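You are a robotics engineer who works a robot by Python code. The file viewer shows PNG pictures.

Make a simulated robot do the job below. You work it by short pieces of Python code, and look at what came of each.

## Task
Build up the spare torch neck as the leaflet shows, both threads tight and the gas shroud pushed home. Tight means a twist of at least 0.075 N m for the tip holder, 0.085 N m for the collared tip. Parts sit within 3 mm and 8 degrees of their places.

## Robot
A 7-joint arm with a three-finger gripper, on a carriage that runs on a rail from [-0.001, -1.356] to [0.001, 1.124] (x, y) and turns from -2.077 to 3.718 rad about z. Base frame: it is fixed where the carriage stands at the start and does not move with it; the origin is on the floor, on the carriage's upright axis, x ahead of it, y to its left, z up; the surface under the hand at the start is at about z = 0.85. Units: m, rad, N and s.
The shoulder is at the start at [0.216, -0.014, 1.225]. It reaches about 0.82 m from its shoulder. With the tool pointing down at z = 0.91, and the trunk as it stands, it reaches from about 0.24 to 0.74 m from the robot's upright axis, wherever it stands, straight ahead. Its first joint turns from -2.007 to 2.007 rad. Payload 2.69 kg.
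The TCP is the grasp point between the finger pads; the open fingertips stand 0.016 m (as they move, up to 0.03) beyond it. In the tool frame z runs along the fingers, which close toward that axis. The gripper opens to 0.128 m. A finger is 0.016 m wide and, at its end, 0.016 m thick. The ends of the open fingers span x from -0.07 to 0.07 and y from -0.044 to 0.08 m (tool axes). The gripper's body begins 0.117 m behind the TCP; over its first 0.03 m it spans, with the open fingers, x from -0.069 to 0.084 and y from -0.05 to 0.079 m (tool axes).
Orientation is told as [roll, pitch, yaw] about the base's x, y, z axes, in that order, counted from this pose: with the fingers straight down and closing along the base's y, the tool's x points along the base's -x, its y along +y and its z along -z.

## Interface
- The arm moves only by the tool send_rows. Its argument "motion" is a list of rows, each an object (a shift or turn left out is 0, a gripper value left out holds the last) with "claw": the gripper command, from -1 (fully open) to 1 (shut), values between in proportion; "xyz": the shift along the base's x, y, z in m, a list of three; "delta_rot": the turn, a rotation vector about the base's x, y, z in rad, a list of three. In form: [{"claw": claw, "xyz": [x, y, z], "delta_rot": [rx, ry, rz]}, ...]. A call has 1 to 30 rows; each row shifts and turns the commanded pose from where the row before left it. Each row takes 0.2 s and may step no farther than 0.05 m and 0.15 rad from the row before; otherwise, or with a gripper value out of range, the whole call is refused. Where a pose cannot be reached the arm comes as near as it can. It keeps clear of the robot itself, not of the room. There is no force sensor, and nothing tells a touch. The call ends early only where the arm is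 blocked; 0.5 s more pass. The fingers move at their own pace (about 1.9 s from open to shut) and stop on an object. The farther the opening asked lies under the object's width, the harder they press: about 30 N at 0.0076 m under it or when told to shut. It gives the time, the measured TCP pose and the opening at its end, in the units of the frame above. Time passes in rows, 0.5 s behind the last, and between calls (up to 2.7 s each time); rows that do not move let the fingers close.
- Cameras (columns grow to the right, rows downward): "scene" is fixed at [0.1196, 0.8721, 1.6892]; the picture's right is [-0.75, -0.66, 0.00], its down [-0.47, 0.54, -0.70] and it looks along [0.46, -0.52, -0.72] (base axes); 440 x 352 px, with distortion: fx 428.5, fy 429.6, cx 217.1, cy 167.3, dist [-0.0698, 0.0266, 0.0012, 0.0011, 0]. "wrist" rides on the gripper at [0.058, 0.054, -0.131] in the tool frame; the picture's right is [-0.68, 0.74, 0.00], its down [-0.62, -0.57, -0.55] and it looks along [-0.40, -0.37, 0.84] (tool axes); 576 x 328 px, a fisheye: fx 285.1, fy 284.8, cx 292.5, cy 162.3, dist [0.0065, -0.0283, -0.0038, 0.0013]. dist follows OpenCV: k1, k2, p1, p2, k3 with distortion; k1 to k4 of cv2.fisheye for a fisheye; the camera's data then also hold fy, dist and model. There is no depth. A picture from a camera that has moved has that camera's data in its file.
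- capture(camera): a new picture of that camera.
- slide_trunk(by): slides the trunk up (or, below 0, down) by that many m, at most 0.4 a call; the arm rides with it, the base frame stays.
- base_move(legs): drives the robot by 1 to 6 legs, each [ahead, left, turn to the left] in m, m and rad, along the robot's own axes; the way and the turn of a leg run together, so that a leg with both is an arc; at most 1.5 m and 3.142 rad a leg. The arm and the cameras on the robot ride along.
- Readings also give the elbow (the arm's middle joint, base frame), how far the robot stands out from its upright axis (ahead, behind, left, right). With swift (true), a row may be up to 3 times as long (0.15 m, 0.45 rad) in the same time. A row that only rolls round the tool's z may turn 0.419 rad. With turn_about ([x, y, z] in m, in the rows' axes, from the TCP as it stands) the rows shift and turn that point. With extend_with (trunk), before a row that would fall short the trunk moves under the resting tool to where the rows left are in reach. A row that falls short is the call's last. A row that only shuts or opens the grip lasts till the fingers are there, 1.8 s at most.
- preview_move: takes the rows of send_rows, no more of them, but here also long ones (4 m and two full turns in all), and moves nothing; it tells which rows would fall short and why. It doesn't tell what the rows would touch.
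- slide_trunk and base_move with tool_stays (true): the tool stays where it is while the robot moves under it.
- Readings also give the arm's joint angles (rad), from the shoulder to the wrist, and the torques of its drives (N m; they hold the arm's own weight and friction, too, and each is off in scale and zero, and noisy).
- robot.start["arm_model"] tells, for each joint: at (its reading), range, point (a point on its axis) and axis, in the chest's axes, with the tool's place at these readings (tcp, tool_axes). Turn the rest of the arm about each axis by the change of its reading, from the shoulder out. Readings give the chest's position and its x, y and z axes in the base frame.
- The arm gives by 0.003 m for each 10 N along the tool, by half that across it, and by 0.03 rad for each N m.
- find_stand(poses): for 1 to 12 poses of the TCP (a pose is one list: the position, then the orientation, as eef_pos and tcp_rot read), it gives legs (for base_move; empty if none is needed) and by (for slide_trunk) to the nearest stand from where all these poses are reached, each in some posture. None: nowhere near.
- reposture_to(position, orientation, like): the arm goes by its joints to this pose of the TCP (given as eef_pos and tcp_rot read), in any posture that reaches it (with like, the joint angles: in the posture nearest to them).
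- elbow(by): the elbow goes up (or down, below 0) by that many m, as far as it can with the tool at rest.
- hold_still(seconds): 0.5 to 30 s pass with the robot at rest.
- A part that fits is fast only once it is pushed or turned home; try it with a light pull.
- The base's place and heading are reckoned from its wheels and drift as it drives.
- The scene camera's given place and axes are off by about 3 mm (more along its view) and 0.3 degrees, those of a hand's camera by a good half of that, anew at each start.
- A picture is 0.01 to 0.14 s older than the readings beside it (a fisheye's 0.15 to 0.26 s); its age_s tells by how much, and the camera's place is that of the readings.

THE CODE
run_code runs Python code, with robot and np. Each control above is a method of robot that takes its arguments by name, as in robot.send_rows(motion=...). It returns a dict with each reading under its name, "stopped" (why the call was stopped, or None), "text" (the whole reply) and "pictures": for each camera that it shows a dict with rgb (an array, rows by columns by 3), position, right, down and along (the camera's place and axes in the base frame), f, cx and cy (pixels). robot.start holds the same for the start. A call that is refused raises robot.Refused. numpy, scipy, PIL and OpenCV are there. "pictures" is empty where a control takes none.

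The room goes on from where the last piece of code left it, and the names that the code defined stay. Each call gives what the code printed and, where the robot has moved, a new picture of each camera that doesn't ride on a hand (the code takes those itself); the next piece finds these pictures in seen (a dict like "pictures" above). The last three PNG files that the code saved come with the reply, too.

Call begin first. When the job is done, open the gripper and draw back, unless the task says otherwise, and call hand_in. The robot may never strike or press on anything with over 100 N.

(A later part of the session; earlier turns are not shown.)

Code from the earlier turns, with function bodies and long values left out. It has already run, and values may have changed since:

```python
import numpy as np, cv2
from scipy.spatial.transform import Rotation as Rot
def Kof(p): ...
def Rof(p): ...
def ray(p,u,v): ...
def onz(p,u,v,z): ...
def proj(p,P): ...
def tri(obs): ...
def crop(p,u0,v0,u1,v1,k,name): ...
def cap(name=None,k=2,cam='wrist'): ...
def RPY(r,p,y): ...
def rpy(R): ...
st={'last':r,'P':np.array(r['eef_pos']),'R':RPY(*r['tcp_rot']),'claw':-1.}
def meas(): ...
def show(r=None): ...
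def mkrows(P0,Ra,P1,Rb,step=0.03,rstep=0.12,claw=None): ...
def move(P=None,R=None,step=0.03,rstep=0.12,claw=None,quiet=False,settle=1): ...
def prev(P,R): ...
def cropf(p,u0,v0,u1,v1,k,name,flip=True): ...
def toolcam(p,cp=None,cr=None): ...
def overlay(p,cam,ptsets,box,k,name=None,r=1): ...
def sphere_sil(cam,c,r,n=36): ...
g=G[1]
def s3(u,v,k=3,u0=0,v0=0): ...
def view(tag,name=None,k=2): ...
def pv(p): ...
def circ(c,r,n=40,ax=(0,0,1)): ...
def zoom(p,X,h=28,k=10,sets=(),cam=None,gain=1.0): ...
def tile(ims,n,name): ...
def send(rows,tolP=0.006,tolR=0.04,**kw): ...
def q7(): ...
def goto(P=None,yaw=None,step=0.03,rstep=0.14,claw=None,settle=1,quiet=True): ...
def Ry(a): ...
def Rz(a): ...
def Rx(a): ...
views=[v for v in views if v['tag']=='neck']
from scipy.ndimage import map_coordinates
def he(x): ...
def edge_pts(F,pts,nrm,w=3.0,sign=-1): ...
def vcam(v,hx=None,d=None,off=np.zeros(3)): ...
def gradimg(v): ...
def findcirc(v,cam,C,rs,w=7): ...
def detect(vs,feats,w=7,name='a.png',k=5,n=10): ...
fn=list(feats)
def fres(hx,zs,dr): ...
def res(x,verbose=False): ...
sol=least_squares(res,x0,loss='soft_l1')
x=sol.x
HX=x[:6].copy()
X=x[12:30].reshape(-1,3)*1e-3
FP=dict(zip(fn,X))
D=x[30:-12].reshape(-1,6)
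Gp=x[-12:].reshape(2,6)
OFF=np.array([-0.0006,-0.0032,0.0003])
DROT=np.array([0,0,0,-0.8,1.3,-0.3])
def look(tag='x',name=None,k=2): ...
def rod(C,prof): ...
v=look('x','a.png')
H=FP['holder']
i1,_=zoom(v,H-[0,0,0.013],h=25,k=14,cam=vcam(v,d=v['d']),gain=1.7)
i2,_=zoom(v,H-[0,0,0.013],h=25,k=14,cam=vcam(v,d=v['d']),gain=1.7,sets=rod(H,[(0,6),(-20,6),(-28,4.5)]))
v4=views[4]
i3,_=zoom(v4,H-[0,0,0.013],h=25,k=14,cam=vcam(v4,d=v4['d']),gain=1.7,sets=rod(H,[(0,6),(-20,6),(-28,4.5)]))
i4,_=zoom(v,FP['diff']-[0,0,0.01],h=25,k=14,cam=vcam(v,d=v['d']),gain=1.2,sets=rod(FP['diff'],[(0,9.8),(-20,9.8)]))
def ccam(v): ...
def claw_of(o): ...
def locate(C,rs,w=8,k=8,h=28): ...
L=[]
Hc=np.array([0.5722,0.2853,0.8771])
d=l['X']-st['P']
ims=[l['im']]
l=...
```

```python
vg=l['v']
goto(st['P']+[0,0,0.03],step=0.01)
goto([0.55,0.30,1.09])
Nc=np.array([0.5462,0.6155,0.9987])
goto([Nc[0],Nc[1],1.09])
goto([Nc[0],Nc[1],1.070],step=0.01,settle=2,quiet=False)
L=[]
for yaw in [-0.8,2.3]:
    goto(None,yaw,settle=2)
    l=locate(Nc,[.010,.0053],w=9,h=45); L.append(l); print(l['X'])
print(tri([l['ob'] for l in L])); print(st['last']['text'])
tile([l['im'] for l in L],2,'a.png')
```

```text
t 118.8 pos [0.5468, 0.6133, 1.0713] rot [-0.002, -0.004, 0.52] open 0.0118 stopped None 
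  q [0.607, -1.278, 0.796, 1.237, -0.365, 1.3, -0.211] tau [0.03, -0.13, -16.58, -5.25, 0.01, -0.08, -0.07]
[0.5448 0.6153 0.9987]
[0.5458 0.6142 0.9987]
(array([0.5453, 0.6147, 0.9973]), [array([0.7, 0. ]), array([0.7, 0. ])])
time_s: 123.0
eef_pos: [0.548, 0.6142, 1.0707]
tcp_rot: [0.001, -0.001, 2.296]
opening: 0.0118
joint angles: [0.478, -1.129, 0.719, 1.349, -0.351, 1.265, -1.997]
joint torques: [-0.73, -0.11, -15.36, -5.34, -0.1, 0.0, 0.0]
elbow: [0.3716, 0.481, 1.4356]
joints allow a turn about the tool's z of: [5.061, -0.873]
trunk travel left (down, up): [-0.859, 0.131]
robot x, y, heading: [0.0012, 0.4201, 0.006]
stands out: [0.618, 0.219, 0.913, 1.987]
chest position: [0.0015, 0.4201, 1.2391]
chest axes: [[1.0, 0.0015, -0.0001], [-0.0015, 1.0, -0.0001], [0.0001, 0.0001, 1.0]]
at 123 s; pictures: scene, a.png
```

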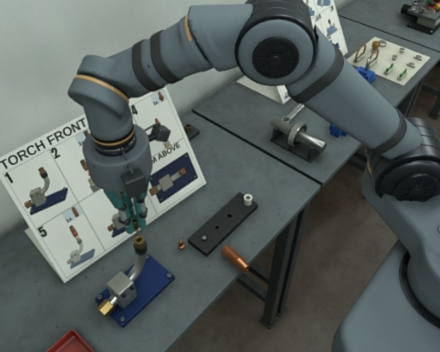

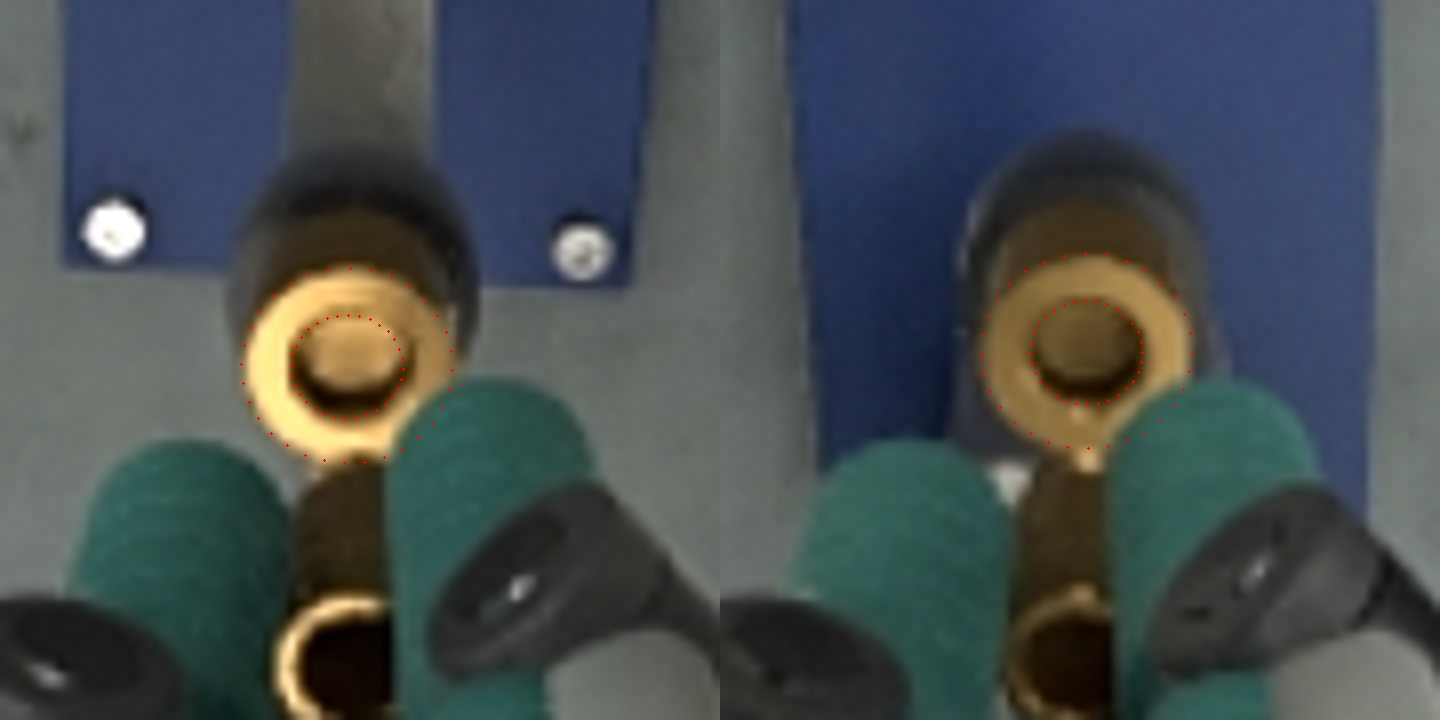

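```python
def tealmask(v):
    a=cv2.GaussianBlur(v['rgb'].astype(np.float32),(0,0),0.7)
    m=((a[...,1]>a[...,0]*1.25+3)&(a[...,1]>a[...,2]*0.93)).astype(np.uint8)
    return cv2.dilate(m,np.ones((5,5),np.uint8))
def findarc(v,cam,C,arcs,w=5):
    """arcs: (dz, r, half-angle round the side that faces the camera)"""
    gx,gy=gradimg(v); C=np.array(C,float); c0=proj(cam,C)[0]; m=tealmask(v)
    d=cam['position']-C; a0=np.arctan2(d[1],d[0]); uv=[];n=[]
    for dz,r,ha in arcs:
        t=a0+np.radians(np.linspace(-ha,ha,int(ha/4)+1)); pts=lambda rr,tt: C+np.c_[rr*np.cos(tt),rr*np.sin(tt),np.full(len(tt),dz)]
        u=proj(cam,pts(r,t)); tg=proj(cam,pts(r,t+0.01))-u; nn=np.c_[tg[:,1],-tg[:,0]]; nn/=np.linalg.norm(nn,axis=1)[:,None]
        ok=m[np.round(u[:,1]).astype(int),np.round(u[:,0]).astype(int)]==0
        uv.append(u[ok]);n.append(nn[ok])
    uv=np.vstack(uv);n=np.vstack(n)
    def sc(offs):
        X=uv[None]+offs[:,None]; tot=0
        for ch in range(3):
            a=map_coordinates(gx[...,ch],[X[...,1],X[...,0]],order=1)*n[:,0]+map_coordinates(gy[...,ch],[X[...,1],X[...,0]],order=1)*n[:,1]; tot=tot+a*a
        return (tot**0.35).mean(1)
    t=np.arange(-w,w+.01,0.5); o=np.array(np.meshgrid(t,t)).reshape(2,-1).T; b=o[np.argmax(sc(o))]
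    t=np.arange(-1,1.01,0.1); o=np.array(np.meshgrid(t,t)).reshape(2,-1).T+b; s_=sc(o); wt=np.clip(s_-0.96*s_.max(),0,None); b=(o*wt[:,None]).sum(0)/wt.sum()
    return c0+b,uv+b
def locarc(C,arcs,w=4,k=8,h=36,gain=1.4):
    v=look(); cam=ccam(v); c,uv=findarc(v,cam,C,arcs,w)
    Xc=onz(cam,c[0],c[1],C[2]); o,d=ray(cam,*c); hd=d[:2]/np.linalg.norm(d[:2]); t=((np.array(C[:2])-o[:2])@hd)/np.linalg.norm(d[:2]); Y=o+t*d
    im,(u0,v0)=zoom(v,np.array(C)+[0,0,0.004],h=h,k=k,cam=cam,gain=gain)
    for u,vv in uv: cv2.circle(im,(int((u-u0+.5)*k),int((vv-v0+.5)*k)),1,(255,0,0),-1)
    return dict(X=Xc,ob=(cam,c[0],c[1]),im=im,v=v,c=c,dz=C[2]-Y[2],side=float(np.cross(np.r_[hd,0],Y-C)[2]))
Nc=np.array([0.5453,0.6147,0.9977])
goto([Nc[0],Nc[1],1.052],step=0.006,settle=2)
L=[]
for yaw in [-0.2,2.95]:
    goto(None,yaw,settle=2)
    l=locarc(Nc,[(0,.0101,125)]); L.append(l); print(l['X'],l['c'])
print(tri([l['ob'] for l in L])); show()
goto([Nc[0],Nc[1],1.042],step=0.005,settle=2)
l=locarc(Nc,[(0,.0101,110)]); L.append(l); print(l['X'],l['c'])
tile([l['im'] for l in L],3,'a.png')
```

```text
[0.5449 0.615  0.9977] [291.4257 111.38  ]
[0.5455 0.6158 0.9977] [290.4264 112.9431]
(array([0.5452, 0.6154, 0.9981]), [array([0.7, 0. ]), array([0.7, 0. ])])
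t 129.4 pos [0.5454, 0.6124, 1.0537] rot [0.0, 0.0, 2.945] open 0.0118 stopped None 
  q [0.553, -1.215, 0.785, 1.328, -0.332, 1.21, -2.616] tau [0.3, -0.33, -16.34, -4.94, -0.09, -0.1, 0.0]
[0.5451 0.6159 0.9977] [290.7646 119.2878]
at 130 s; pictures: scene, a.png
```

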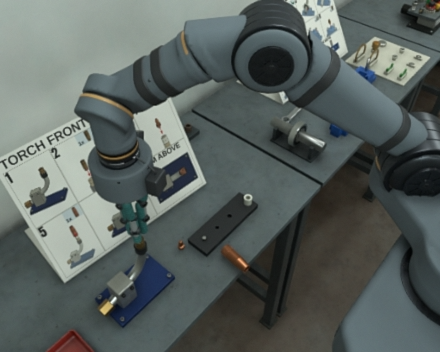

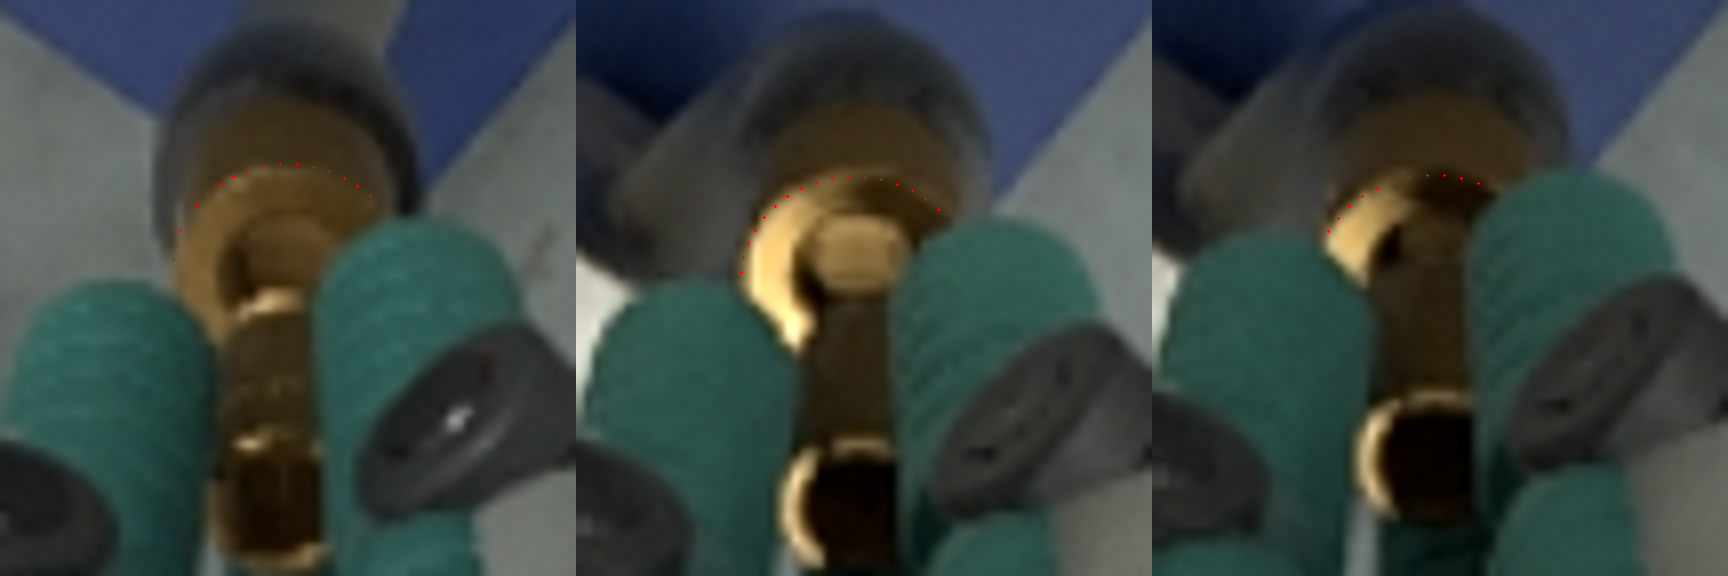

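```python
def taus(n=4):
    T=[];E=[]
    for i in range(n):
        r=send([{'xyz':[0,0,0]}]); T.append(r['joint torques']);E.append(r['eef_pos'])
    return np.mean(T,0),np.mean(E,0)
def shift(a,b,box,w=5):
    A=cv2.GaussianBlur(a['rgb'].astype(np.float32),(0,0),.7);B=cv2.GaussianBlur(b['rgb'].astype(np.float32),(0,0),.7)
    u0,v0,u1,v1=box; T=A[v0:v1,u0:u1]; S=B[v0-w:v1+w,u0-w:u1+w]
    k=8; T=cv2.resize(T,None,fx=k,fy=k,interpolation=cv2.INTER_CUBIC);S=cv2.resize(S,None,fx=k,fy=k,interpolation=cv2.INTER_CUBIC)
    m=cv2.matchTemplate(S,T,cv2.TM_CCOEFF_NORMED); _,mx,_,loc=cv2.minMaxLoc(m); return np.array(loc)/k-w,round(mx,3)
Nc=np.array([0.5452,0.6156,0.9980])
L=[];ref=None
for z in [1.042,1.039,1.0375,1.036,1.0345]:
    goto([Nc[0],Nc[1],z],step=0.002,settle=1)
    t,e=taus(3)
    l=locarc(Nc,[(0,.0101,110)]); L.append(l); ref=ref or l['v']
    print(z,'tau',t.round(2),'eef-cmd',((e-st['P'])*1e3).round(1),'rim',l['c'].round(2),'dz %.1f side %.1f'%(l['dz']*1e3,l['side']*1e3),'collar',shift(ref,l['v'],(268,82,312,102),8),'part',shift(ref,l['v'],(279,132,294,152),4))
tile([l['im'] for l in L],3,'a.png')
```

```text
1.042 tau [ -0.47   0.03 -16.08  -5.14  -0.07  -0.02  -0.04] eef-cmd [-0.1 -2.4  2.1] rim [294.88 122.6 ] dz -7.4 side 2.2 collar (array([0., 0.]), 1.0) part (array([0., 0.]), 1.0)
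1.039 tau [ -1.66  -1.19 -16.3   -5.11   0.54   0.09  -0.04] eef-cmd [ 0.2 -2.9  1.6] rim [291.01 121.25] dz -2.3 side -0.3 collar (array([0.125, 1.875]), 0.984) part (array([ 0.  , -0.25]), 0.988)
1.0375 tau [ -1.74  -1.19 -15.17  -4.66   0.53   0.12  -0.03] eef-cmd [ 0.2 -2.9  3.1] rim [295.1  125.38] dz -7.1 side 2.3 collar (array([0.25 , 1.875]), 0.986) part (array([ 0.   , -0.125]), 0.985)
1.036 tau [ -1.81  -1.24 -14.31  -4.26   0.56   0.08  -0.02] eef-cmd [ 0.2 -2.9  4.6] rim [295.15 125.45] dz -5.7 side 2.4 collar (array([0.25, 2.  ]), 0.988) part (array([ 0.   , -0.125]), 0.982)
HALT 0.006714908785679822 0.008600927038209036 None 
 time_s: 136.7
eef_pos: [0.5454, 0.6128, 1.0406]
tcp_rot: [-0.001, 0.003, 2.942]
opening: 0.0121
joint angles: [0.557, -1.22, 0.813, 1.332, -0.321, 1.169, -2.597]
joint torques: [-2.07, -1.47, -13.08, -4.03, 0.7, -0.39, -0.03]
elbow: [0.3794, 0.4823, 1.4183]
joints allow a turn about the tool's z of: [5.585, -0.349]
trunk travel left (down, up): [-0.859, 0.131]
robot x, y, heading: [0.0012, 0.42, 0.006]
stands out: [0.614, 0.218, 0.913, 1.987]
chest position: [-0.0009, 0.4189, 1.2447]
chest axes: [[1.0, 0.0014, 0.0008], [-0.0014, 1.0, 0.0009], [-0.0008, -0.0009, 1.0]]
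Traceback (most recent call last):
  File "code28", line 15, in <module>
    goto([Nc[0],Nc[1],z],step=0.002,settle=1)
    ~~~~^^^^^^^^^^^^^^^^^^^^^^^^^^^^^^^^^^^^^
  File "code13", line 25, in goto
    r=send(rows); st['yaw']=yaw
  File "code13", line 13, in send
    print('HALT',eP,eR,r['stopped'],'\n',r['text']); st['P'],st['R']=P,R; raise RuntimeError('halt')
                                                                          ^^^^^^^^^^^^^^^^^^^^^^^^^^
RuntimeError: halt
at 137 s; pictures: scene
```

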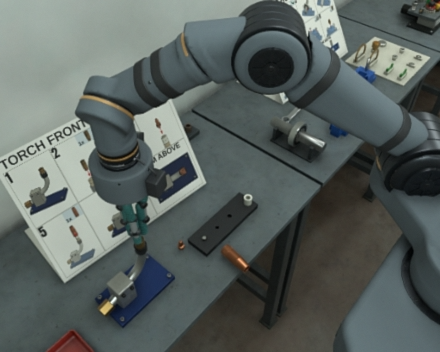

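```python
def send(rows,tolP=0.009,tolR=0.04,**kw):
    for i in range(0,len(rows),30):
        ch=rows[i:i+30]
        r=robot.send_rows(motion=ch,**kw); st['last']=r
        for x in ch:
            st['P']=st['P']+np.array(x.get('xyz',[0,0,0])); st['R']=Rot.from_rotvec(x.get('delta_rot',[0,0,0])).as_matrix()@st['R']
            if 'claw' in x: st['claw']=x['claw']
        P,R=meas(); eP=np.linalg.norm(P-st['P']); eR=Rot.from_matrix(R@st['R'].T).magnitude()
        short=r['stopped'] or 'out of reach' in r['text'] or 'short by' in r['text']
        if short or eP>tolP or eR>tolR:
            print('HALT',bool(short),eP,eR,r['stopped'],st['P'],'\n',r['text'])
            if short: st['P'],st['R']=P,R
            raise RuntimeError('halt')
    return r
st['P']=np.array([0.5452,0.6156,1.0345]); st['R']=RPY(0,0,2.95); st['yaw']=2.95
goto([0.5455,0.6152,1.037],step=0.002)
def rep(tag='',n=3):
    t,e=taus(n); print(tag,'yaw %.2f'%st['yaw'],'z %.4f'%st['P'][2],'tau',t.round(2),'eef-cmd',((e-st['P'])*1e3).round(1),'eefz %.4f'%e[2],'open',st['last']['opening']); return t,e
rep()
ims=[l['im'] for l in L[:3]]
def pic(C=None,h=36,k=8,gain=1.4):
    v=look(); return zoom(v,np.array(Nc if C is None else C)+[0,0,0.004],h=h,k=k,cam=ccam(v),gain=gain)[0]
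ims.append(pic())
for yaw in [2.2,1.45]:
    goto(None,yaw,rstep=0.2); rep(); ims.append(pic())
tile(ims,3,'a.png')
```

```text
yaw 2.95 z 1.0370 tau [ -1.13  -0.48 -14.24  -4.38   0.22  -0.01  -0.03] eef-cmd [-0.1 -2.5  3.6] eefz 1.0406 open 0.0116
 yaw 2.20 z 1.0370 tau [ -0.86  -0.36 -14.38  -4.34   0.16  -0.09  -0.03] eef-cmd [-0.2 -2.6  3.4] eefz 1.0404 open 0.0116
 yaw 1.45 z 1.0370 tau [ -0.68  -0.24 -14.83  -4.45   0.1    0.06  -0.03] eef-cmd [-0.2 -2.6  3.2] eefz 1.0402 open 0.0116
at 143 s; pictures: scene, a.png
```

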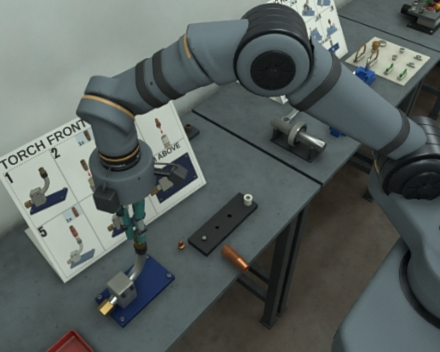

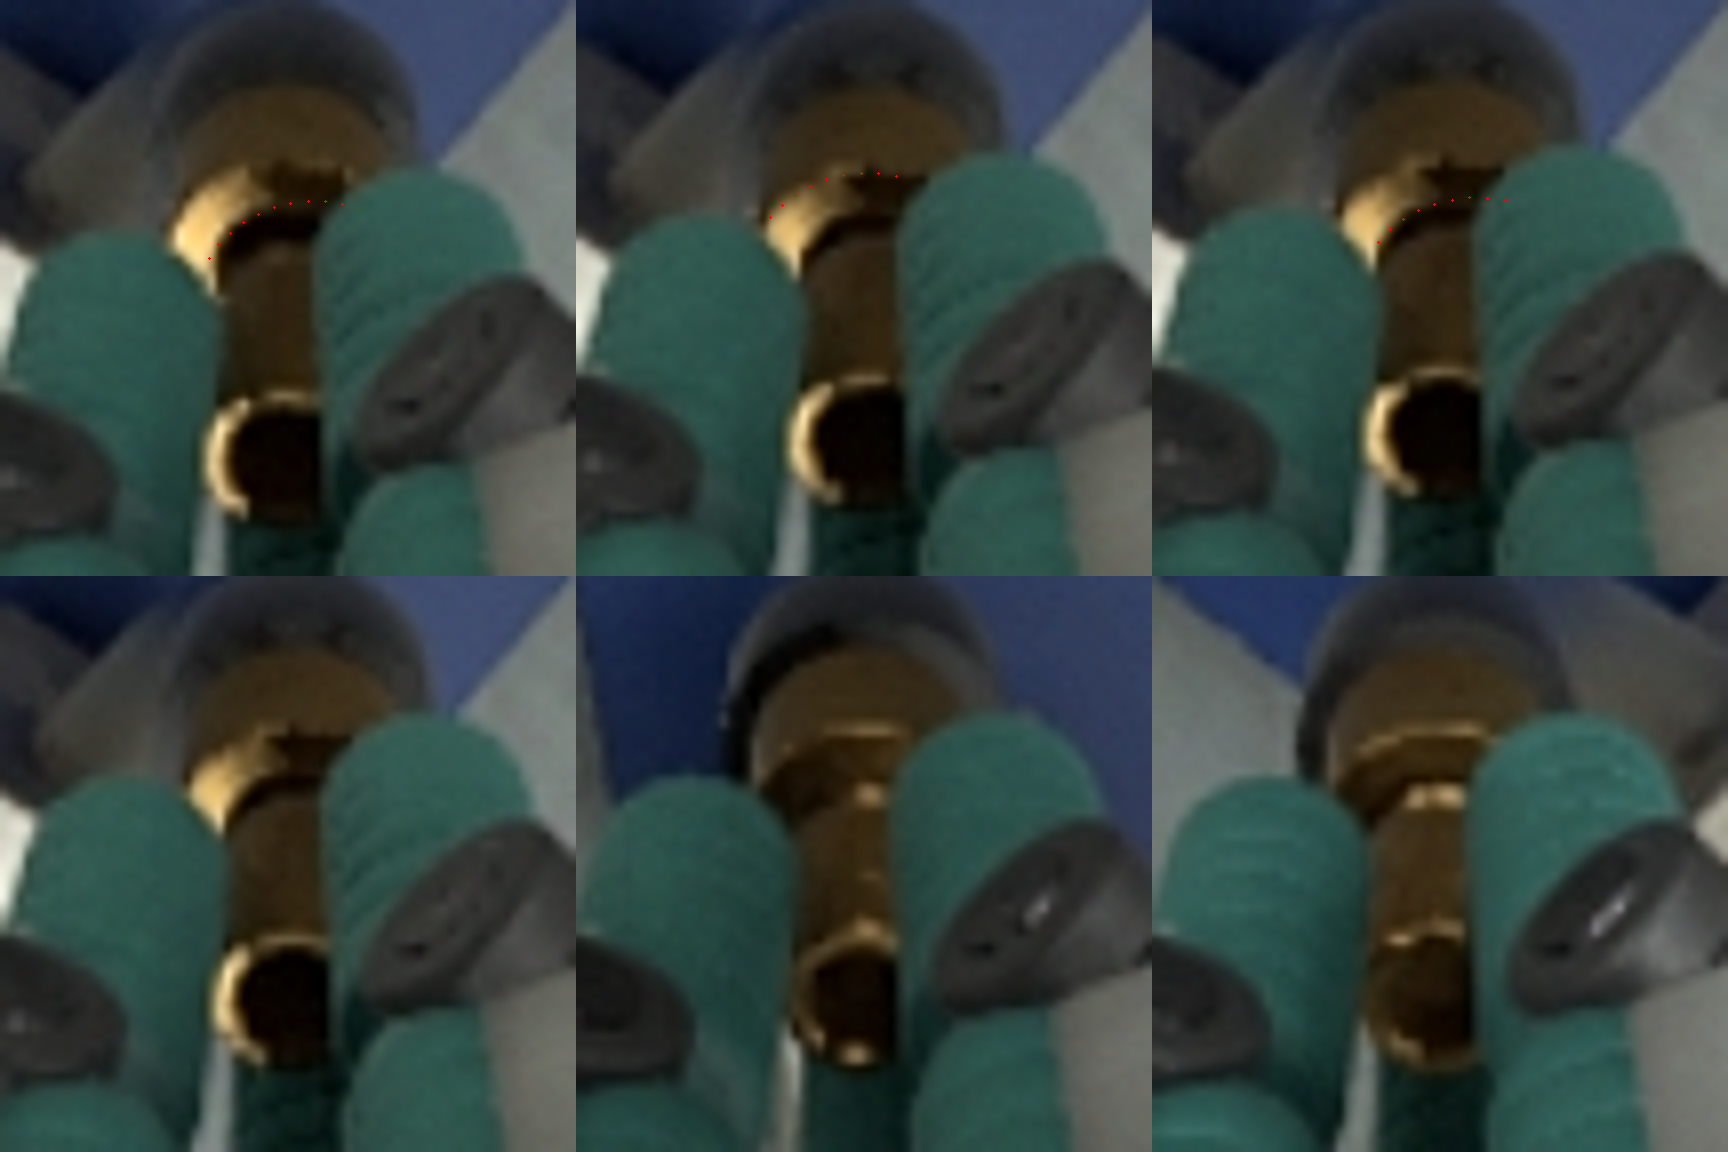

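```python
def turn(dyaw,pitch=0.0015,rstep=0.2):
    goto(st['P']+[0,0,dyaw/(2*np.pi)*pitch],st['yaw']+dyaw,rstep=rstep)
ims=[]
while q7()<2.9-0.3:
    d=-min(0.7,2.9-q7()); turn(d); t,e=rep('q7 %.2f'%q7())
    if abs(t[6])>0.15: break
ims.append(pic());tile(ims,1,'a.png')
```

```text
q7 -0.41 yaw 0.75 z 1.0368 tau [ -0.52  -0.16 -14.7   -4.47   0.08   0.09  -0.03] eef-cmd [-0.2 -2.5  3.3] eefz 1.0401 open 0.0116
q7 0.29 yaw 0.05 z 1.0367 tau [ -0.48  -0.31 -14.77  -4.22   0.1    0.12  -0.02] eef-cmd [ 0.8 -1.4  3.6] eefz 1.0403 open 0.0122
q7 0.99 yaw -0.65 z 1.0365 tau [ -0.52  -0.21 -14.93  -4.5    0.05  -0.02  -0.03] eef-cmd [ 0.8 -1.4  3.7] eefz 1.0402 open 0.0122
q7 1.69 yaw -1.35 z 1.0363 tau [ -0.56  -0.13 -15.35  -4.47   0.04   0.01  -0.03] eef-cmd [ 0.9 -1.3  3.7] eefz 1.0400 open 0.0122
q7 2.38 yaw -2.05 z 1.0362 tau [ -0.45  -0.26 -15.32  -4.44   0.07   0.09  -0.02] eef-cmd [ 0.9 -1.4  3.6] eefz 1.0398 open 0.0122
q7 2.89 yaw -2.57 z 1.0360 tau [ -0.46  -0.28 -15.41  -4.37   0.05   0.11  -0.02] eef-cmd [-0.4 -1.1  3.3] eefz 1.0393 open 0.0122
at 155 s; pictures: scene, a.png
```

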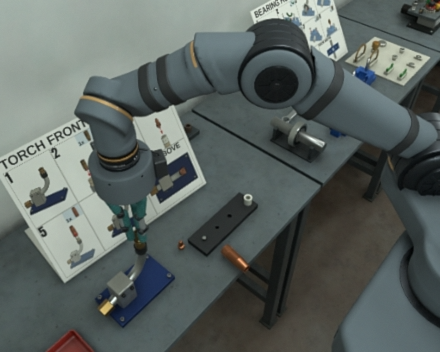

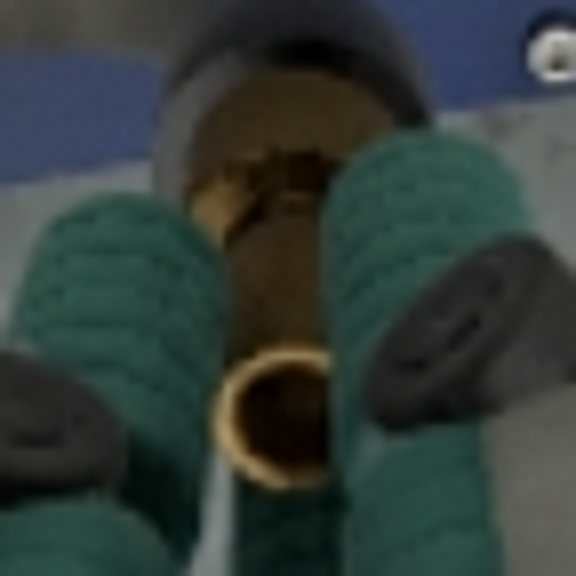

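```python
goto([0.5455,0.6152,1.0378],step=0.001); rep('neutral')
goto([0.5455,0.6152,1.0398],step=0.001); t,e=rep('pull')
goto([0.5455,0.6152,1.0378],step=0.001); rep('neutral')
```

```text
neutral yaw -2.57 z 1.0378 tau [ -0.53   0.09 -18.07  -5.99  -0.12  -0.09  -0.05] eef-cmd [-0.4 -1.1  1.5] eefz 1.0393 open 0.0122
pull yaw -2.57 z 1.0398 tau [ -0.48   0.47 -21.19  -7.91  -0.27  -0.47  -0.02] eef-cmd [-0.3 -1.1 -0.4] eefz 1.0394 open 0.0122
neutral yaw -2.57 z 1.0378 tau [ -0.31   0.14 -18.75  -6.37  -0.16  -0.4   -0.01] eef-cmd [-0.4 -1.1  1.6] eefz 1.0394 open 0.0122
at 159 s; pictures: scene
```

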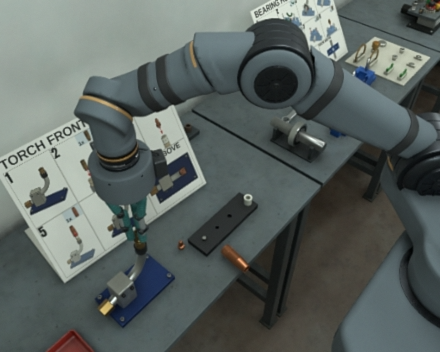

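```python
goto([0.5455,0.6152,1.0368],step=0.001); rep('neutral')
send([{'claw':claw_of(0.024)},{},{}]); rep('open')
HT=np.array([0.5455,0.6152,1.0368-0.0129])
L=[]
for yaw in [-2.57,-1.0,0.57,2.14]:
    goto(None,yaw,settle=2)
    l=locate(HT,[.0058,.004],w=3,h=36);L.append(l);print(l['X'])
print(tri([l['ob'] for l in L])); rep('free')
tile([l['im'] for l in L],2,'a.png')
```

```text
neutral yaw -2.57 z 1.0368 tau [ -0.4    0.03 -17.09  -5.35  -0.07  -0.11  -0.03] eef-cmd [-0.4 -1.1  2.6] eefz 1.0394 open 0.0122
open yaw -2.57 z 1.0368 tau [ -0.43   0.03 -16.85  -5.33  -0.07  -0.04  -0.03] eef-cmd [-0.4 -1.1  2.5] eefz 1.0393 open 0.0238
[0.5451 0.6152 1.0239]
[0.5455 0.6152 1.0239]
[0.545  0.6148 1.0239]
[0.5456 0.6158 1.0239]
(array([0.5453, 0.6152, 1.0242]), [array([-0.1, -0.1]), array([-0.3,  0.3]), array([0.8, 0.6]), array([ 0.3, -0.8])])
free yaw 2.14 z 1.0368 tau [ -0.36   0.02 -15.71  -5.07  -0.05  -0.01  -0.02] eef-cmd [-1.1 -1.9  2.5] eefz 1.0393 open 0.0238
at 170 s; pictures: scene, a.png
```

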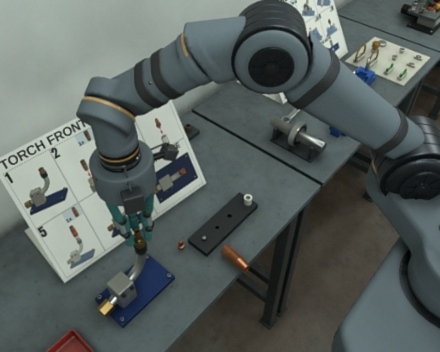

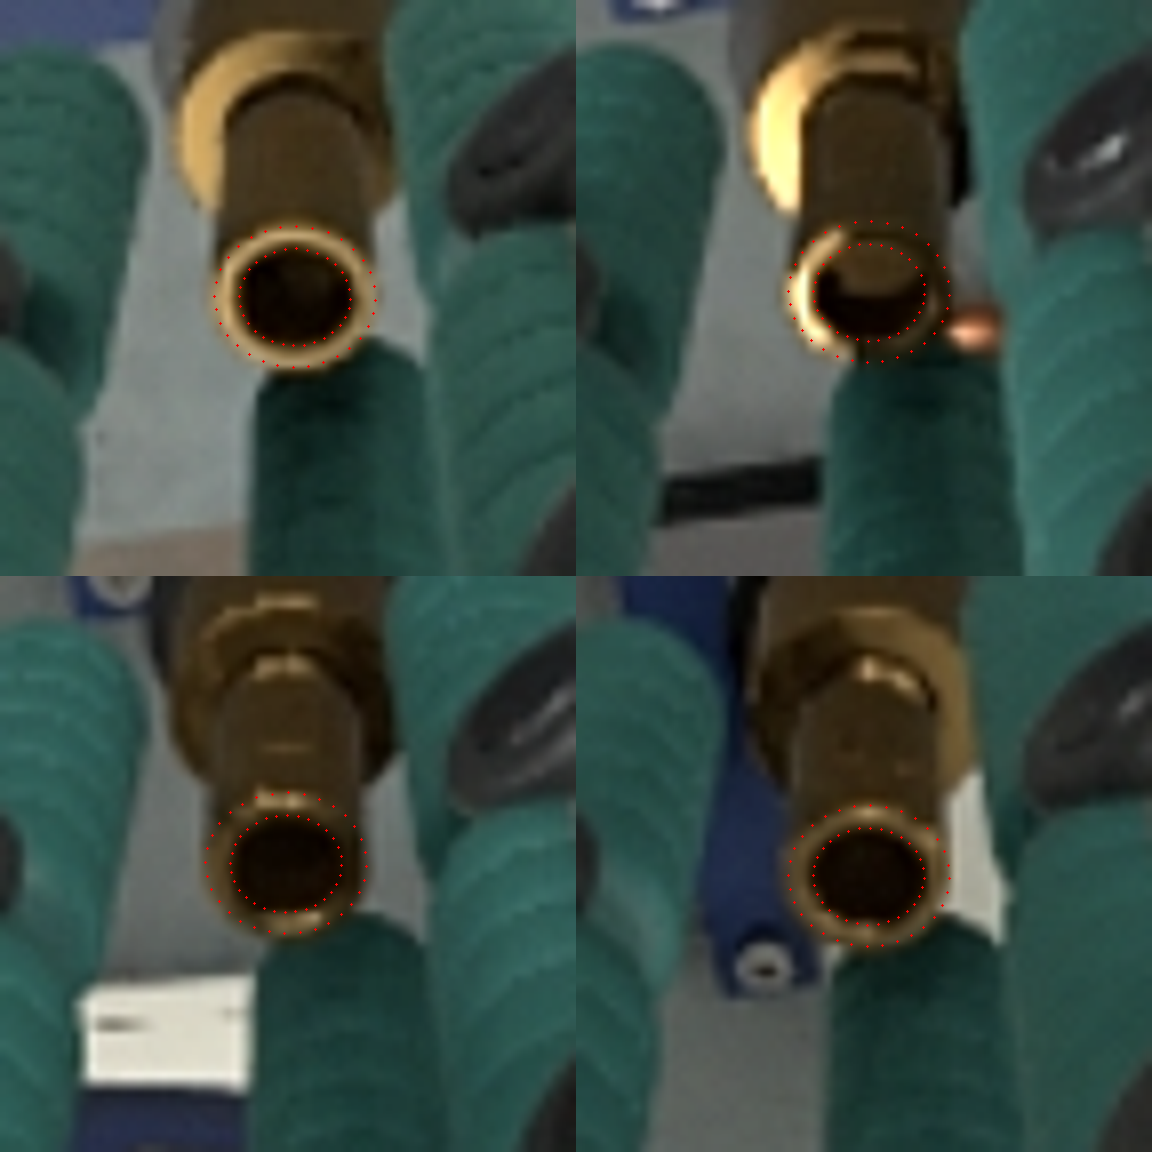

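```python
AX=np.array([0.5454,0.6152])
def rewind(o=0.024,q=-2.8):
    send([{'claw':claw_of(o)},{},{}])
    goto(None,st['yaw']+(q7()-q),settle=1)
def grip(o,pre=0.016):
    send([{'claw':claw_of(pre)},{}]); send([{'claw':claw_of(o)},{},{},{}])
def stroke(lim=0.06,d=0.7,pitch=0.0015,base=None):
    base=taus(2)[0][6] if base is None else base
    while q7()<2.6:
        turn(-min(d,2.88-q7()),pitch); t,e=rep('q7 %.2f'%q7(),n=2)
        if abs(t[6]-base)>lim: return True
    return False
goto([*AX,1.0368]); goto(None,st['yaw']+(q7()+2.8))
grip(0.008); rep('gripped')
hit=stroke()
print(hit)
rewind()
l=locate([*AX,st['P'][2]-0.0126],[.0058,.004],w=3,h=36);print(l['X'],l['ob'][1:]);tile([l['im']],1,'a.png')
```

```text
gripped yaw 3.16 z 1.0368 tau [ -0.37   0.02 -16.05  -5.13  -0.08  -0.1   -0.03] eef-cmd [ 0.2 -2.9  2.4] eefz 1.0392 open 0.0121
q7 -2.10 yaw 2.46 z 1.0366 tau [ -0.41  -0.02 -15.92  -5.08  -0.11  -0.02  -0.1 ] eef-cmd [ 0.2 -3.   2.4] eefz 1.0390 open 0.0121
q7 -1.41 yaw 1.76 z 1.0365 tau [ -0.8    0.1  -16.24  -5.03  -0.04   0.03  -0.08] eef-cmd [ 0.1 -3.   2.4] eefz 1.0389 open 0.0121
q7 -0.70 yaw 1.06 z 1.0363 tau [ -0.49   0.06 -16.27  -5.03  -0.04  -0.03  -0.09] eef-cmd [ 0.6 -2.2  2.2] eefz 1.0385 open 0.0121
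q7 -0.01 yaw 0.36 z 1.0361 tau [ -0.42  -0.02 -16.27  -5.01  -0.02  -0.06  -0.08] eef-cmd [ 0.6 -2.1  2.2] eefz 1.0383 open 0.0121
q7 0.68 yaw -0.34 z 1.0360 tau [ -0.5    0.28 -18.88  -6.88  -0.14  -0.33  -0.06] eef-cmd [ 0.7 -2.1  2.2] eefz 1.0382 open 0.0121
q7 1.37 yaw -1.04 z 1.0358 tau [ -0.46   0.2  -19.44  -7.08  -0.16  -0.42  -0.06] eef-cmd [ 0.7 -2.1  2.4] eefz 1.0382 open 0.0121
q7 2.08 yaw -1.74 z 1.0356 tau [ -0.36   0.4  -20.72  -7.65  -0.31  -0.62  -0.1 ] eef-cmd [ 0.8 -2.   2.9] eefz 1.0385 open 0.0121
q7 2.77 yaw -2.44 z 1.0355 tau [ -1.69  -0.8  -19.45  -7.15   0.36  -0.31  -0.08] eef-cmd [ 0.7 -2.1  3.2] eefz 1.0387 open 0.0121
False
[0.5458 0.6143 1.0229] (np.float64(291.7608334736381), np.float64(139.02019689935787))
at 196 s; pictures: scene, a.png
```

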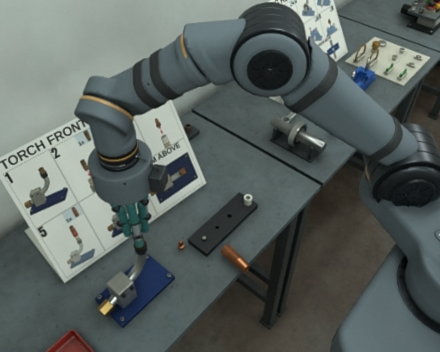

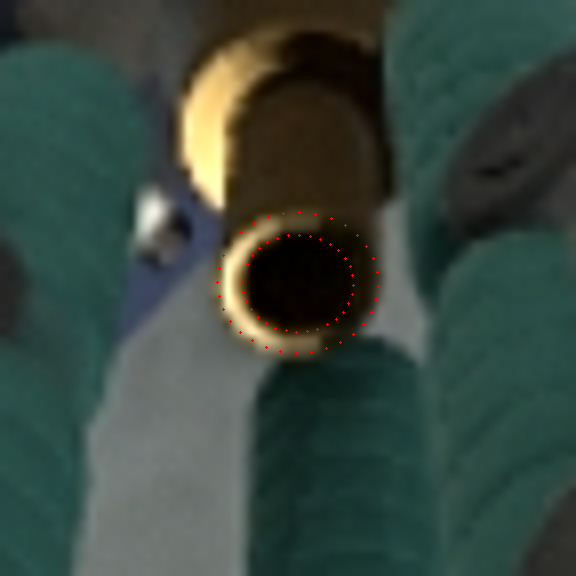

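```python
NZ=0.998
def height(v,ztop,rs=(.0058,.004),rim=[(0,.0101,100)],show_=True,zr=None):
    zr=NZ if zr is None else zr
    cam=ccam(v); c,uv=findarc(v,cam,np.array([*AX,zr]),rim,2.5)
    Xr=onz(cam,c[0],c[1],zr)
    c2,uv2,_=findcirc(v,cam,np.array([Xr[0],Xr[1],ztop]),rs,3)
    o,d=ray(cam,*c2); hd=d[:2]/np.linalg.norm(d[:2]); t=((Xr[:2]-o[:2])@hd)/np.linalg.norm(d[:2]); Y=o+t*d
    im,(u0,v0)=zoom(v,[*AX,(zr+ztop)/2],h=30,k=9,cam=cam,gain=1.4)
    for u,vv in np.vstack([uv,uv2]): cv2.circle(im,(int((u-u0+.5)*9),int((vv-v0+.5)*9)),1,(255,0,0),-1)
    return (Y[2]-zr)*1e3,Xr,im
ims=[]
for l_ in L+[l]:
    h,Xr,im=height(l_['v'],1.0235); print(round(h,2),Xr,l_['v']['chest'],l_['v']['q']); ims.append(im)
tile(ims,3,'a.png'); print(st['last']['text'])
```

```text
26.78 [0.5455 0.6148 0.998 ] [0.0008 0.4197 1.2401] [ 0.703 -1.379  0.894  1.145 -0.365  1.306  2.885]
25.64 [0.5457 0.615  0.998 ] [0.0004 0.4207 1.2365] [ 0.634 -1.307  0.84   1.244 -0.349  1.243  1.335]
23.91 [0.5462 0.6149 0.998 ] [0.0004 0.4206 1.2365] [ 0.555 -1.218  0.792  1.34  -0.325  1.18  -0.229]
26.39 [0.5452 0.6157 0.998 ] [-0.0011  0.4203  1.2392] [ 0.529 -1.19   0.78   1.379 -0.312  1.147 -1.789]
23.77 [0.5453 0.6146 0.998 ] [-0.      0.4214  1.2281] [ 0.473 -1.124  0.742  1.4   -0.321  1.175 -2.793]
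time_s: 195.7
eef_pos: [0.5466, 0.613, 1.0399]
tcp_rot: [0.0, 0.0, 3.121]
opening: 0.0231
joint angles: [0.473, -1.124, 0.742, 1.4, -0.321, 1.175, -2.793]
joint torques: [0.02, -0.33, -15.22, -4.84, -0.05, -0.13, 0.03]
elbow: [0.3739, 0.4857, 1.4151]
joints allow a turn about the tool's z of: [5.76, -0.175]
trunk travel left (down, up): [-0.847, 0.143]
robot x, y, heading: [0.0012, 0.4201, 0.006]
stands out: [0.628, 0.219, 0.913, 1.987]
chest position: [-0.0, 0.4214, 1.2281]
chest axes: [[1.0, 0.0015, 0.0001], [-0.0015, 1.0, -0.0001], [-0.0001, 0.0001, 1.0]]
at 196 s; pictures: a.png
```

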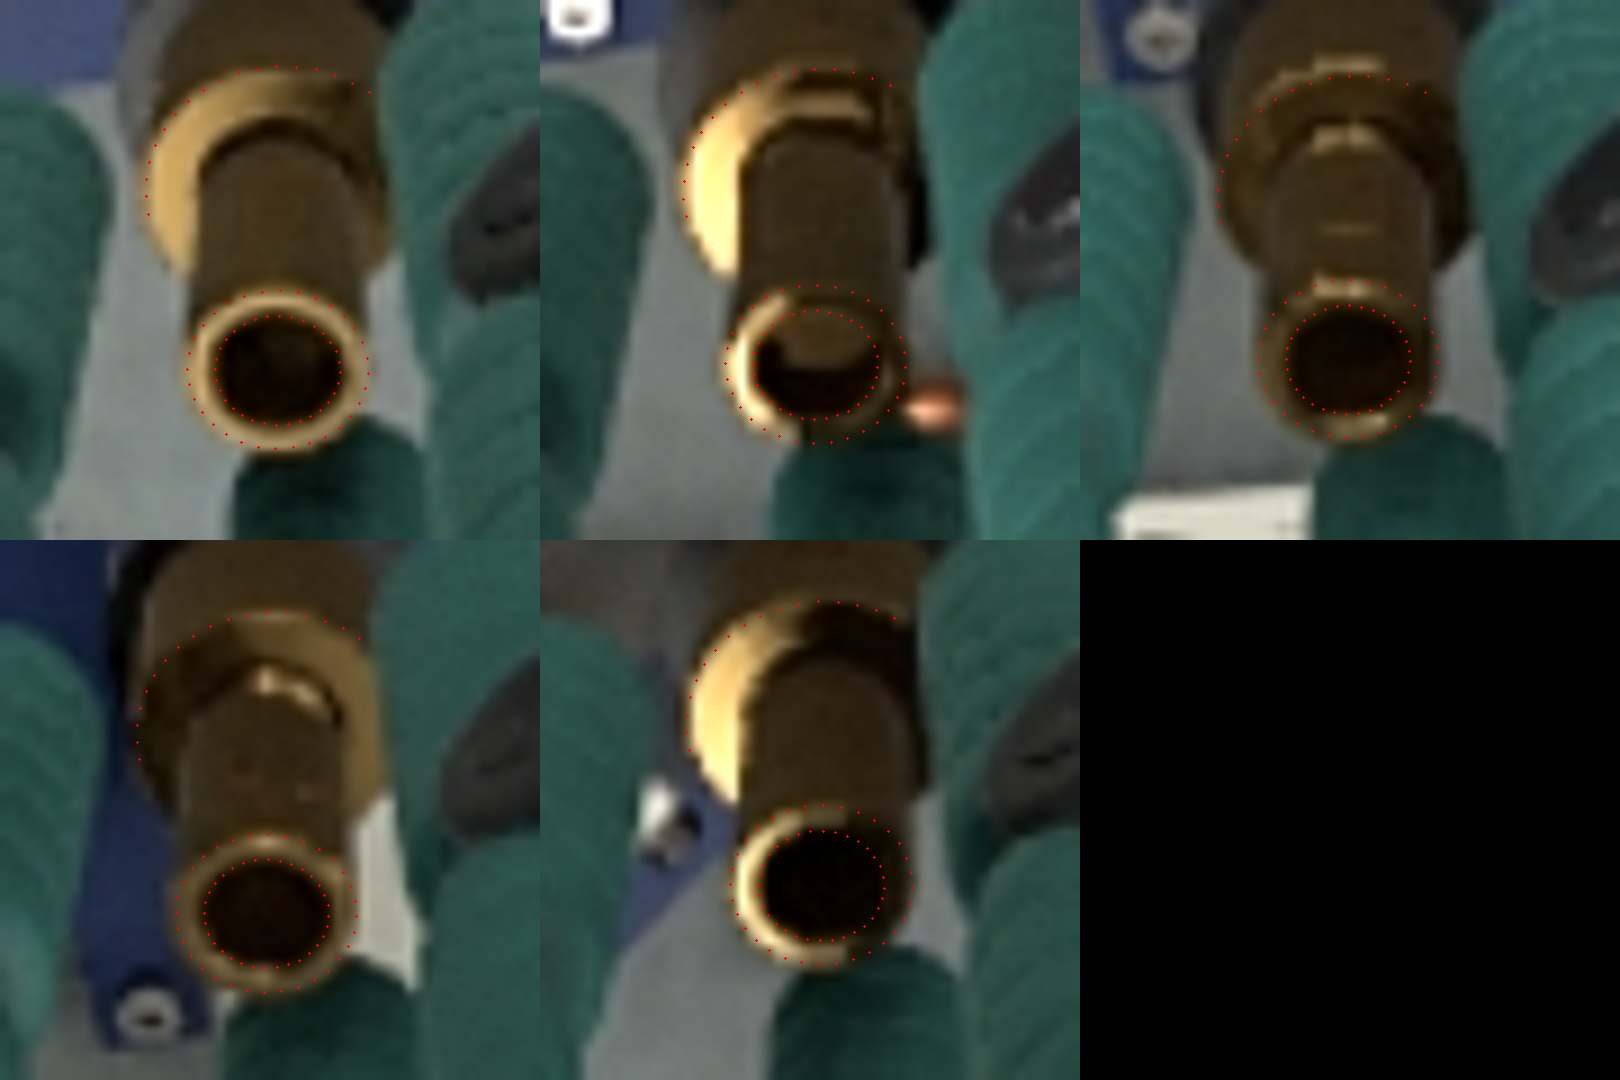

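```python
def stroke(lim=0.13,d=0.7,pitch=0.0015,qend=2.85):
    t0,e0=taus(2); log=[]
    while q7()<qend-0.2:
        turn(-min(d,qend-q7()),pitch); t,e=rep('q7 %.2f ch %.4f'%(q7(),st['last']['chest position'][2]),n=2)
        if t[6]+0.035>lim: return True
        ex=t[2]-(-16.2)
        if abs(ex)>1.8: goto(st['P']+[0,0,np.clip(ex/1.5,-1,1)*1e-3],settle=0)
    return False
def meash(z,**k):
    v=look(); h,Xr,im=height(v,z,**k); print('height %.1f'%h,Xr); return h,im
goto([*AX,1.034]); rep('free')
grip(0.008); rep('gripped')
hit=stroke(); print(hit)
if not hit:
    rewind(); h,im=meash(1.0215); tile([im],1,'a.png'); rep('free')
```

```text
free yaw 3.12 z 1.0340 tau [ -0.43   0.04 -15.59  -5.14  -0.07  -0.03  -0.03] eef-cmd [ 0.1 -2.1  3.9] eefz 1.0379 open 0.0231
gripped yaw 3.12 z 1.0340 tau [ -1.34  -0.53 -16.17  -5.86   0.23  -0.31  -0.04] eef-cmd [ 0.3 -2.3  3.9] eefz 1.0379 open 0.0117
q7 -2.08 ch 1.2281 yaw 2.42 z 1.0338 tau [ -0.39   0.05 -16.86  -5.96  -0.11  -0.2   -0.07] eef-cmd [ 0.3 -2.3  3.9] eefz 1.0377 open 0.0121
q7 -1.38 ch 1.2344 yaw 1.72 z 1.0337 tau [ -0.21   0.1  -17.38  -5.92  -0.12  -0.26  -0.09] eef-cmd [ 0.3 -2.3  3.9] eefz 1.0376 open 0.0117
q7 -0.67 ch 1.2345 yaw 1.02 z 1.0335 tau [ -0.42   0.29 -18.74  -6.72  -0.17  -0.33  -0.11] eef-cmd [ 0.3 -2.3  4.1] eefz 1.0376 open 0.0117
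q7 0.02 ch 1.2295 yaw 0.32 z 1.0323 tau [ -0.3    0.08 -17.52  -5.9   -0.1   -0.26  -0.1 ] eef-cmd [ 0.3 -2.3  5.1] eefz 1.0374 open 0.0119
q7 0.72 ch 1.2295 yaw -0.38 z 1.0322 tau [ -0.46   0.08 -17.34  -6.12  -0.09  -0.23  -0.08] eef-cmd [-0.8 -2.3  4.7] eefz 1.0369 open 0.0119
q7 1.42 ch 1.2329 yaw -1.08 z 1.0320 tau [ -0.45   0.19 -17.76  -6.08  -0.16  -0.24  -0.09] eef-cmd [-0.7 -2.2  4.8] eefz 1.0368 open 0.0119
q7 2.11 ch 1.2329 yaw -1.78 z 1.0318 tau [ -0.53   0.32 -17.84  -6.22  -0.17  -0.28  -0.09] eef-cmd [-0.6 -2.3  4.8] eefz 1.0366 open 0.0119
q7 2.81 ch 1.2268 yaw -2.48 z 1.0317 tau [ -0.44   0.24 -17.66  -6.19  -0.17  -0.26  -0.08] eef-cmd [-0.7 -2.4  4.8] eefz 1.0365 open 0.0116
False
height 22.8 [0.5464 0.615  0.998 ]
free yaw 3.12 z 1.0317 tau [ -0.42  -0.07 -15.63  -5.03  -0.07  -0.05   0.  ] eef-cmd [-0.5 -2.2  5.1] eefz 1.0368 open 0.0242
at 223 s; pictures: scene, a.png
```

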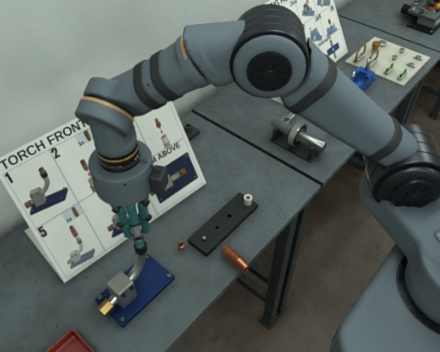

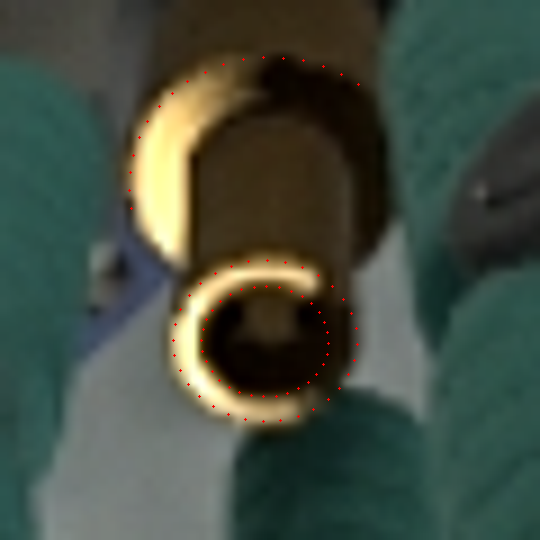

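```python
def stroke(lim=0.11,d=0.7,pitch=0.0015,qend=2.85,t3=-16.2):
    while q7()<qend-0.2:
        turn(-min(d,qend-q7()),pitch); t,e=rep('q7 %.2f ch %.4f'%(q7(),st['last']['chest position'][2]),n=2)
        if abs(t[6]+0.055)>lim: return True
        ex=t[2]-t3
        if abs(ex)>1.8: goto(st['P']+[0,0,np.clip(ex/1.5,-1,1)*1e-3],settle=0)
    return False
AX=np.array([0.5455,0.6151])
goto([*AX,1.030]); rep('free')
grip(0.008); rep('gripped')
hit=stroke(); print(hit)
if not hit:
    rewind(); h,im=meash(1.018); tile([im],1,'a.png'); rep('free')
```

```text
free yaw 3.12 z 1.0300 tau [ -0.45   0.02 -15.59  -5.04  -0.08  -0.02  -0.04] eef-cmd [ 1.2 -1.6  4.8] eefz 1.0348 open 0.0242
gripped yaw 3.12 z 1.0300 tau [ -0.4    0.08 -15.56  -5.11  -0.07  -0.03  -0.02] eef-cmd [ 1.1 -1.7  4.7] eefz 1.0347 open 0.0116
q7 -2.08 ch 1.2269 yaw 2.42 z 1.0298 tau [ -0.32  -0.04 -15.54  -5.1   -0.07  -0.05  -0.08] eef-cmd [ 1.  -1.8  4.8] eefz 1.0346 open 0.0116
q7 -1.38 ch 1.2281 yaw 1.72 z 1.0297 tau [ -1.64  -1.04 -15.7   -5.     0.49   0.22  -0.08] eef-cmd [ 0.9 -1.8  4.7] eefz 1.0344 open 0.0117
q7 -0.67 ch 1.2281 yaw 1.02 z 1.0295 tau [ -1.69  -1.09 -15.6   -4.95   0.53   0.23  -0.07] eef-cmd [-0.9 -2.4  4.9] eefz 1.0344 open 0.0117
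q7 0.02 ch 1.2296 yaw 0.32 z 1.0293 tau [ -0.46   0.15 -17.3   -5.98  -0.1   -0.2   -0.05] eef-cmd [-0.9 -2.4  5. ] eefz 1.0343 open 0.0117
q7 0.72 ch 1.2296 yaw -0.38 z 1.0292 tau [ -0.36   0.3  -18.62  -6.99  -0.2   -0.37  -0.09] eef-cmd [-0.9 -2.5  5. ] eefz 1.0342 open 0.0117
q7 1.42 ch 1.2243 yaw -1.08 z 1.0280 tau [ -0.41   0.14 -17.58  -6.2   -0.16  -0.32  -0.09] eef-cmd [-0.9 -2.4  6.1] eefz 1.0341 open 0.0117
q7 2.11 ch 1.2243 yaw -1.78 z 1.0278 tau [ -0.52   0.18 -17.57  -6.12  -0.13  -0.31  -0.09] eef-cmd [-0.8 -2.4  6.1] eefz 1.0339 open 0.0122
q7 2.81 ch 1.2272 yaw -2.48 z 1.0277 tau [ -0.49   0.31 -17.68  -6.1   -0.18  -0.23  -0.08] eef-cmd [ 0.7 -2.   7.2] eefz 1.0349 open 0.0114
False
height 21.3 [0.5465 0.6134 0.998 ]
free yaw 3.13 z 1.0277 tau [ -0.39  -0.02 -15.35  -5.03  -0.07  -0.02   0.  ] eef-cmd [ 0.6 -1.6  7.2] eefz 1.0349 open 0.0239
at 250 s; pictures: scene, a.png
```

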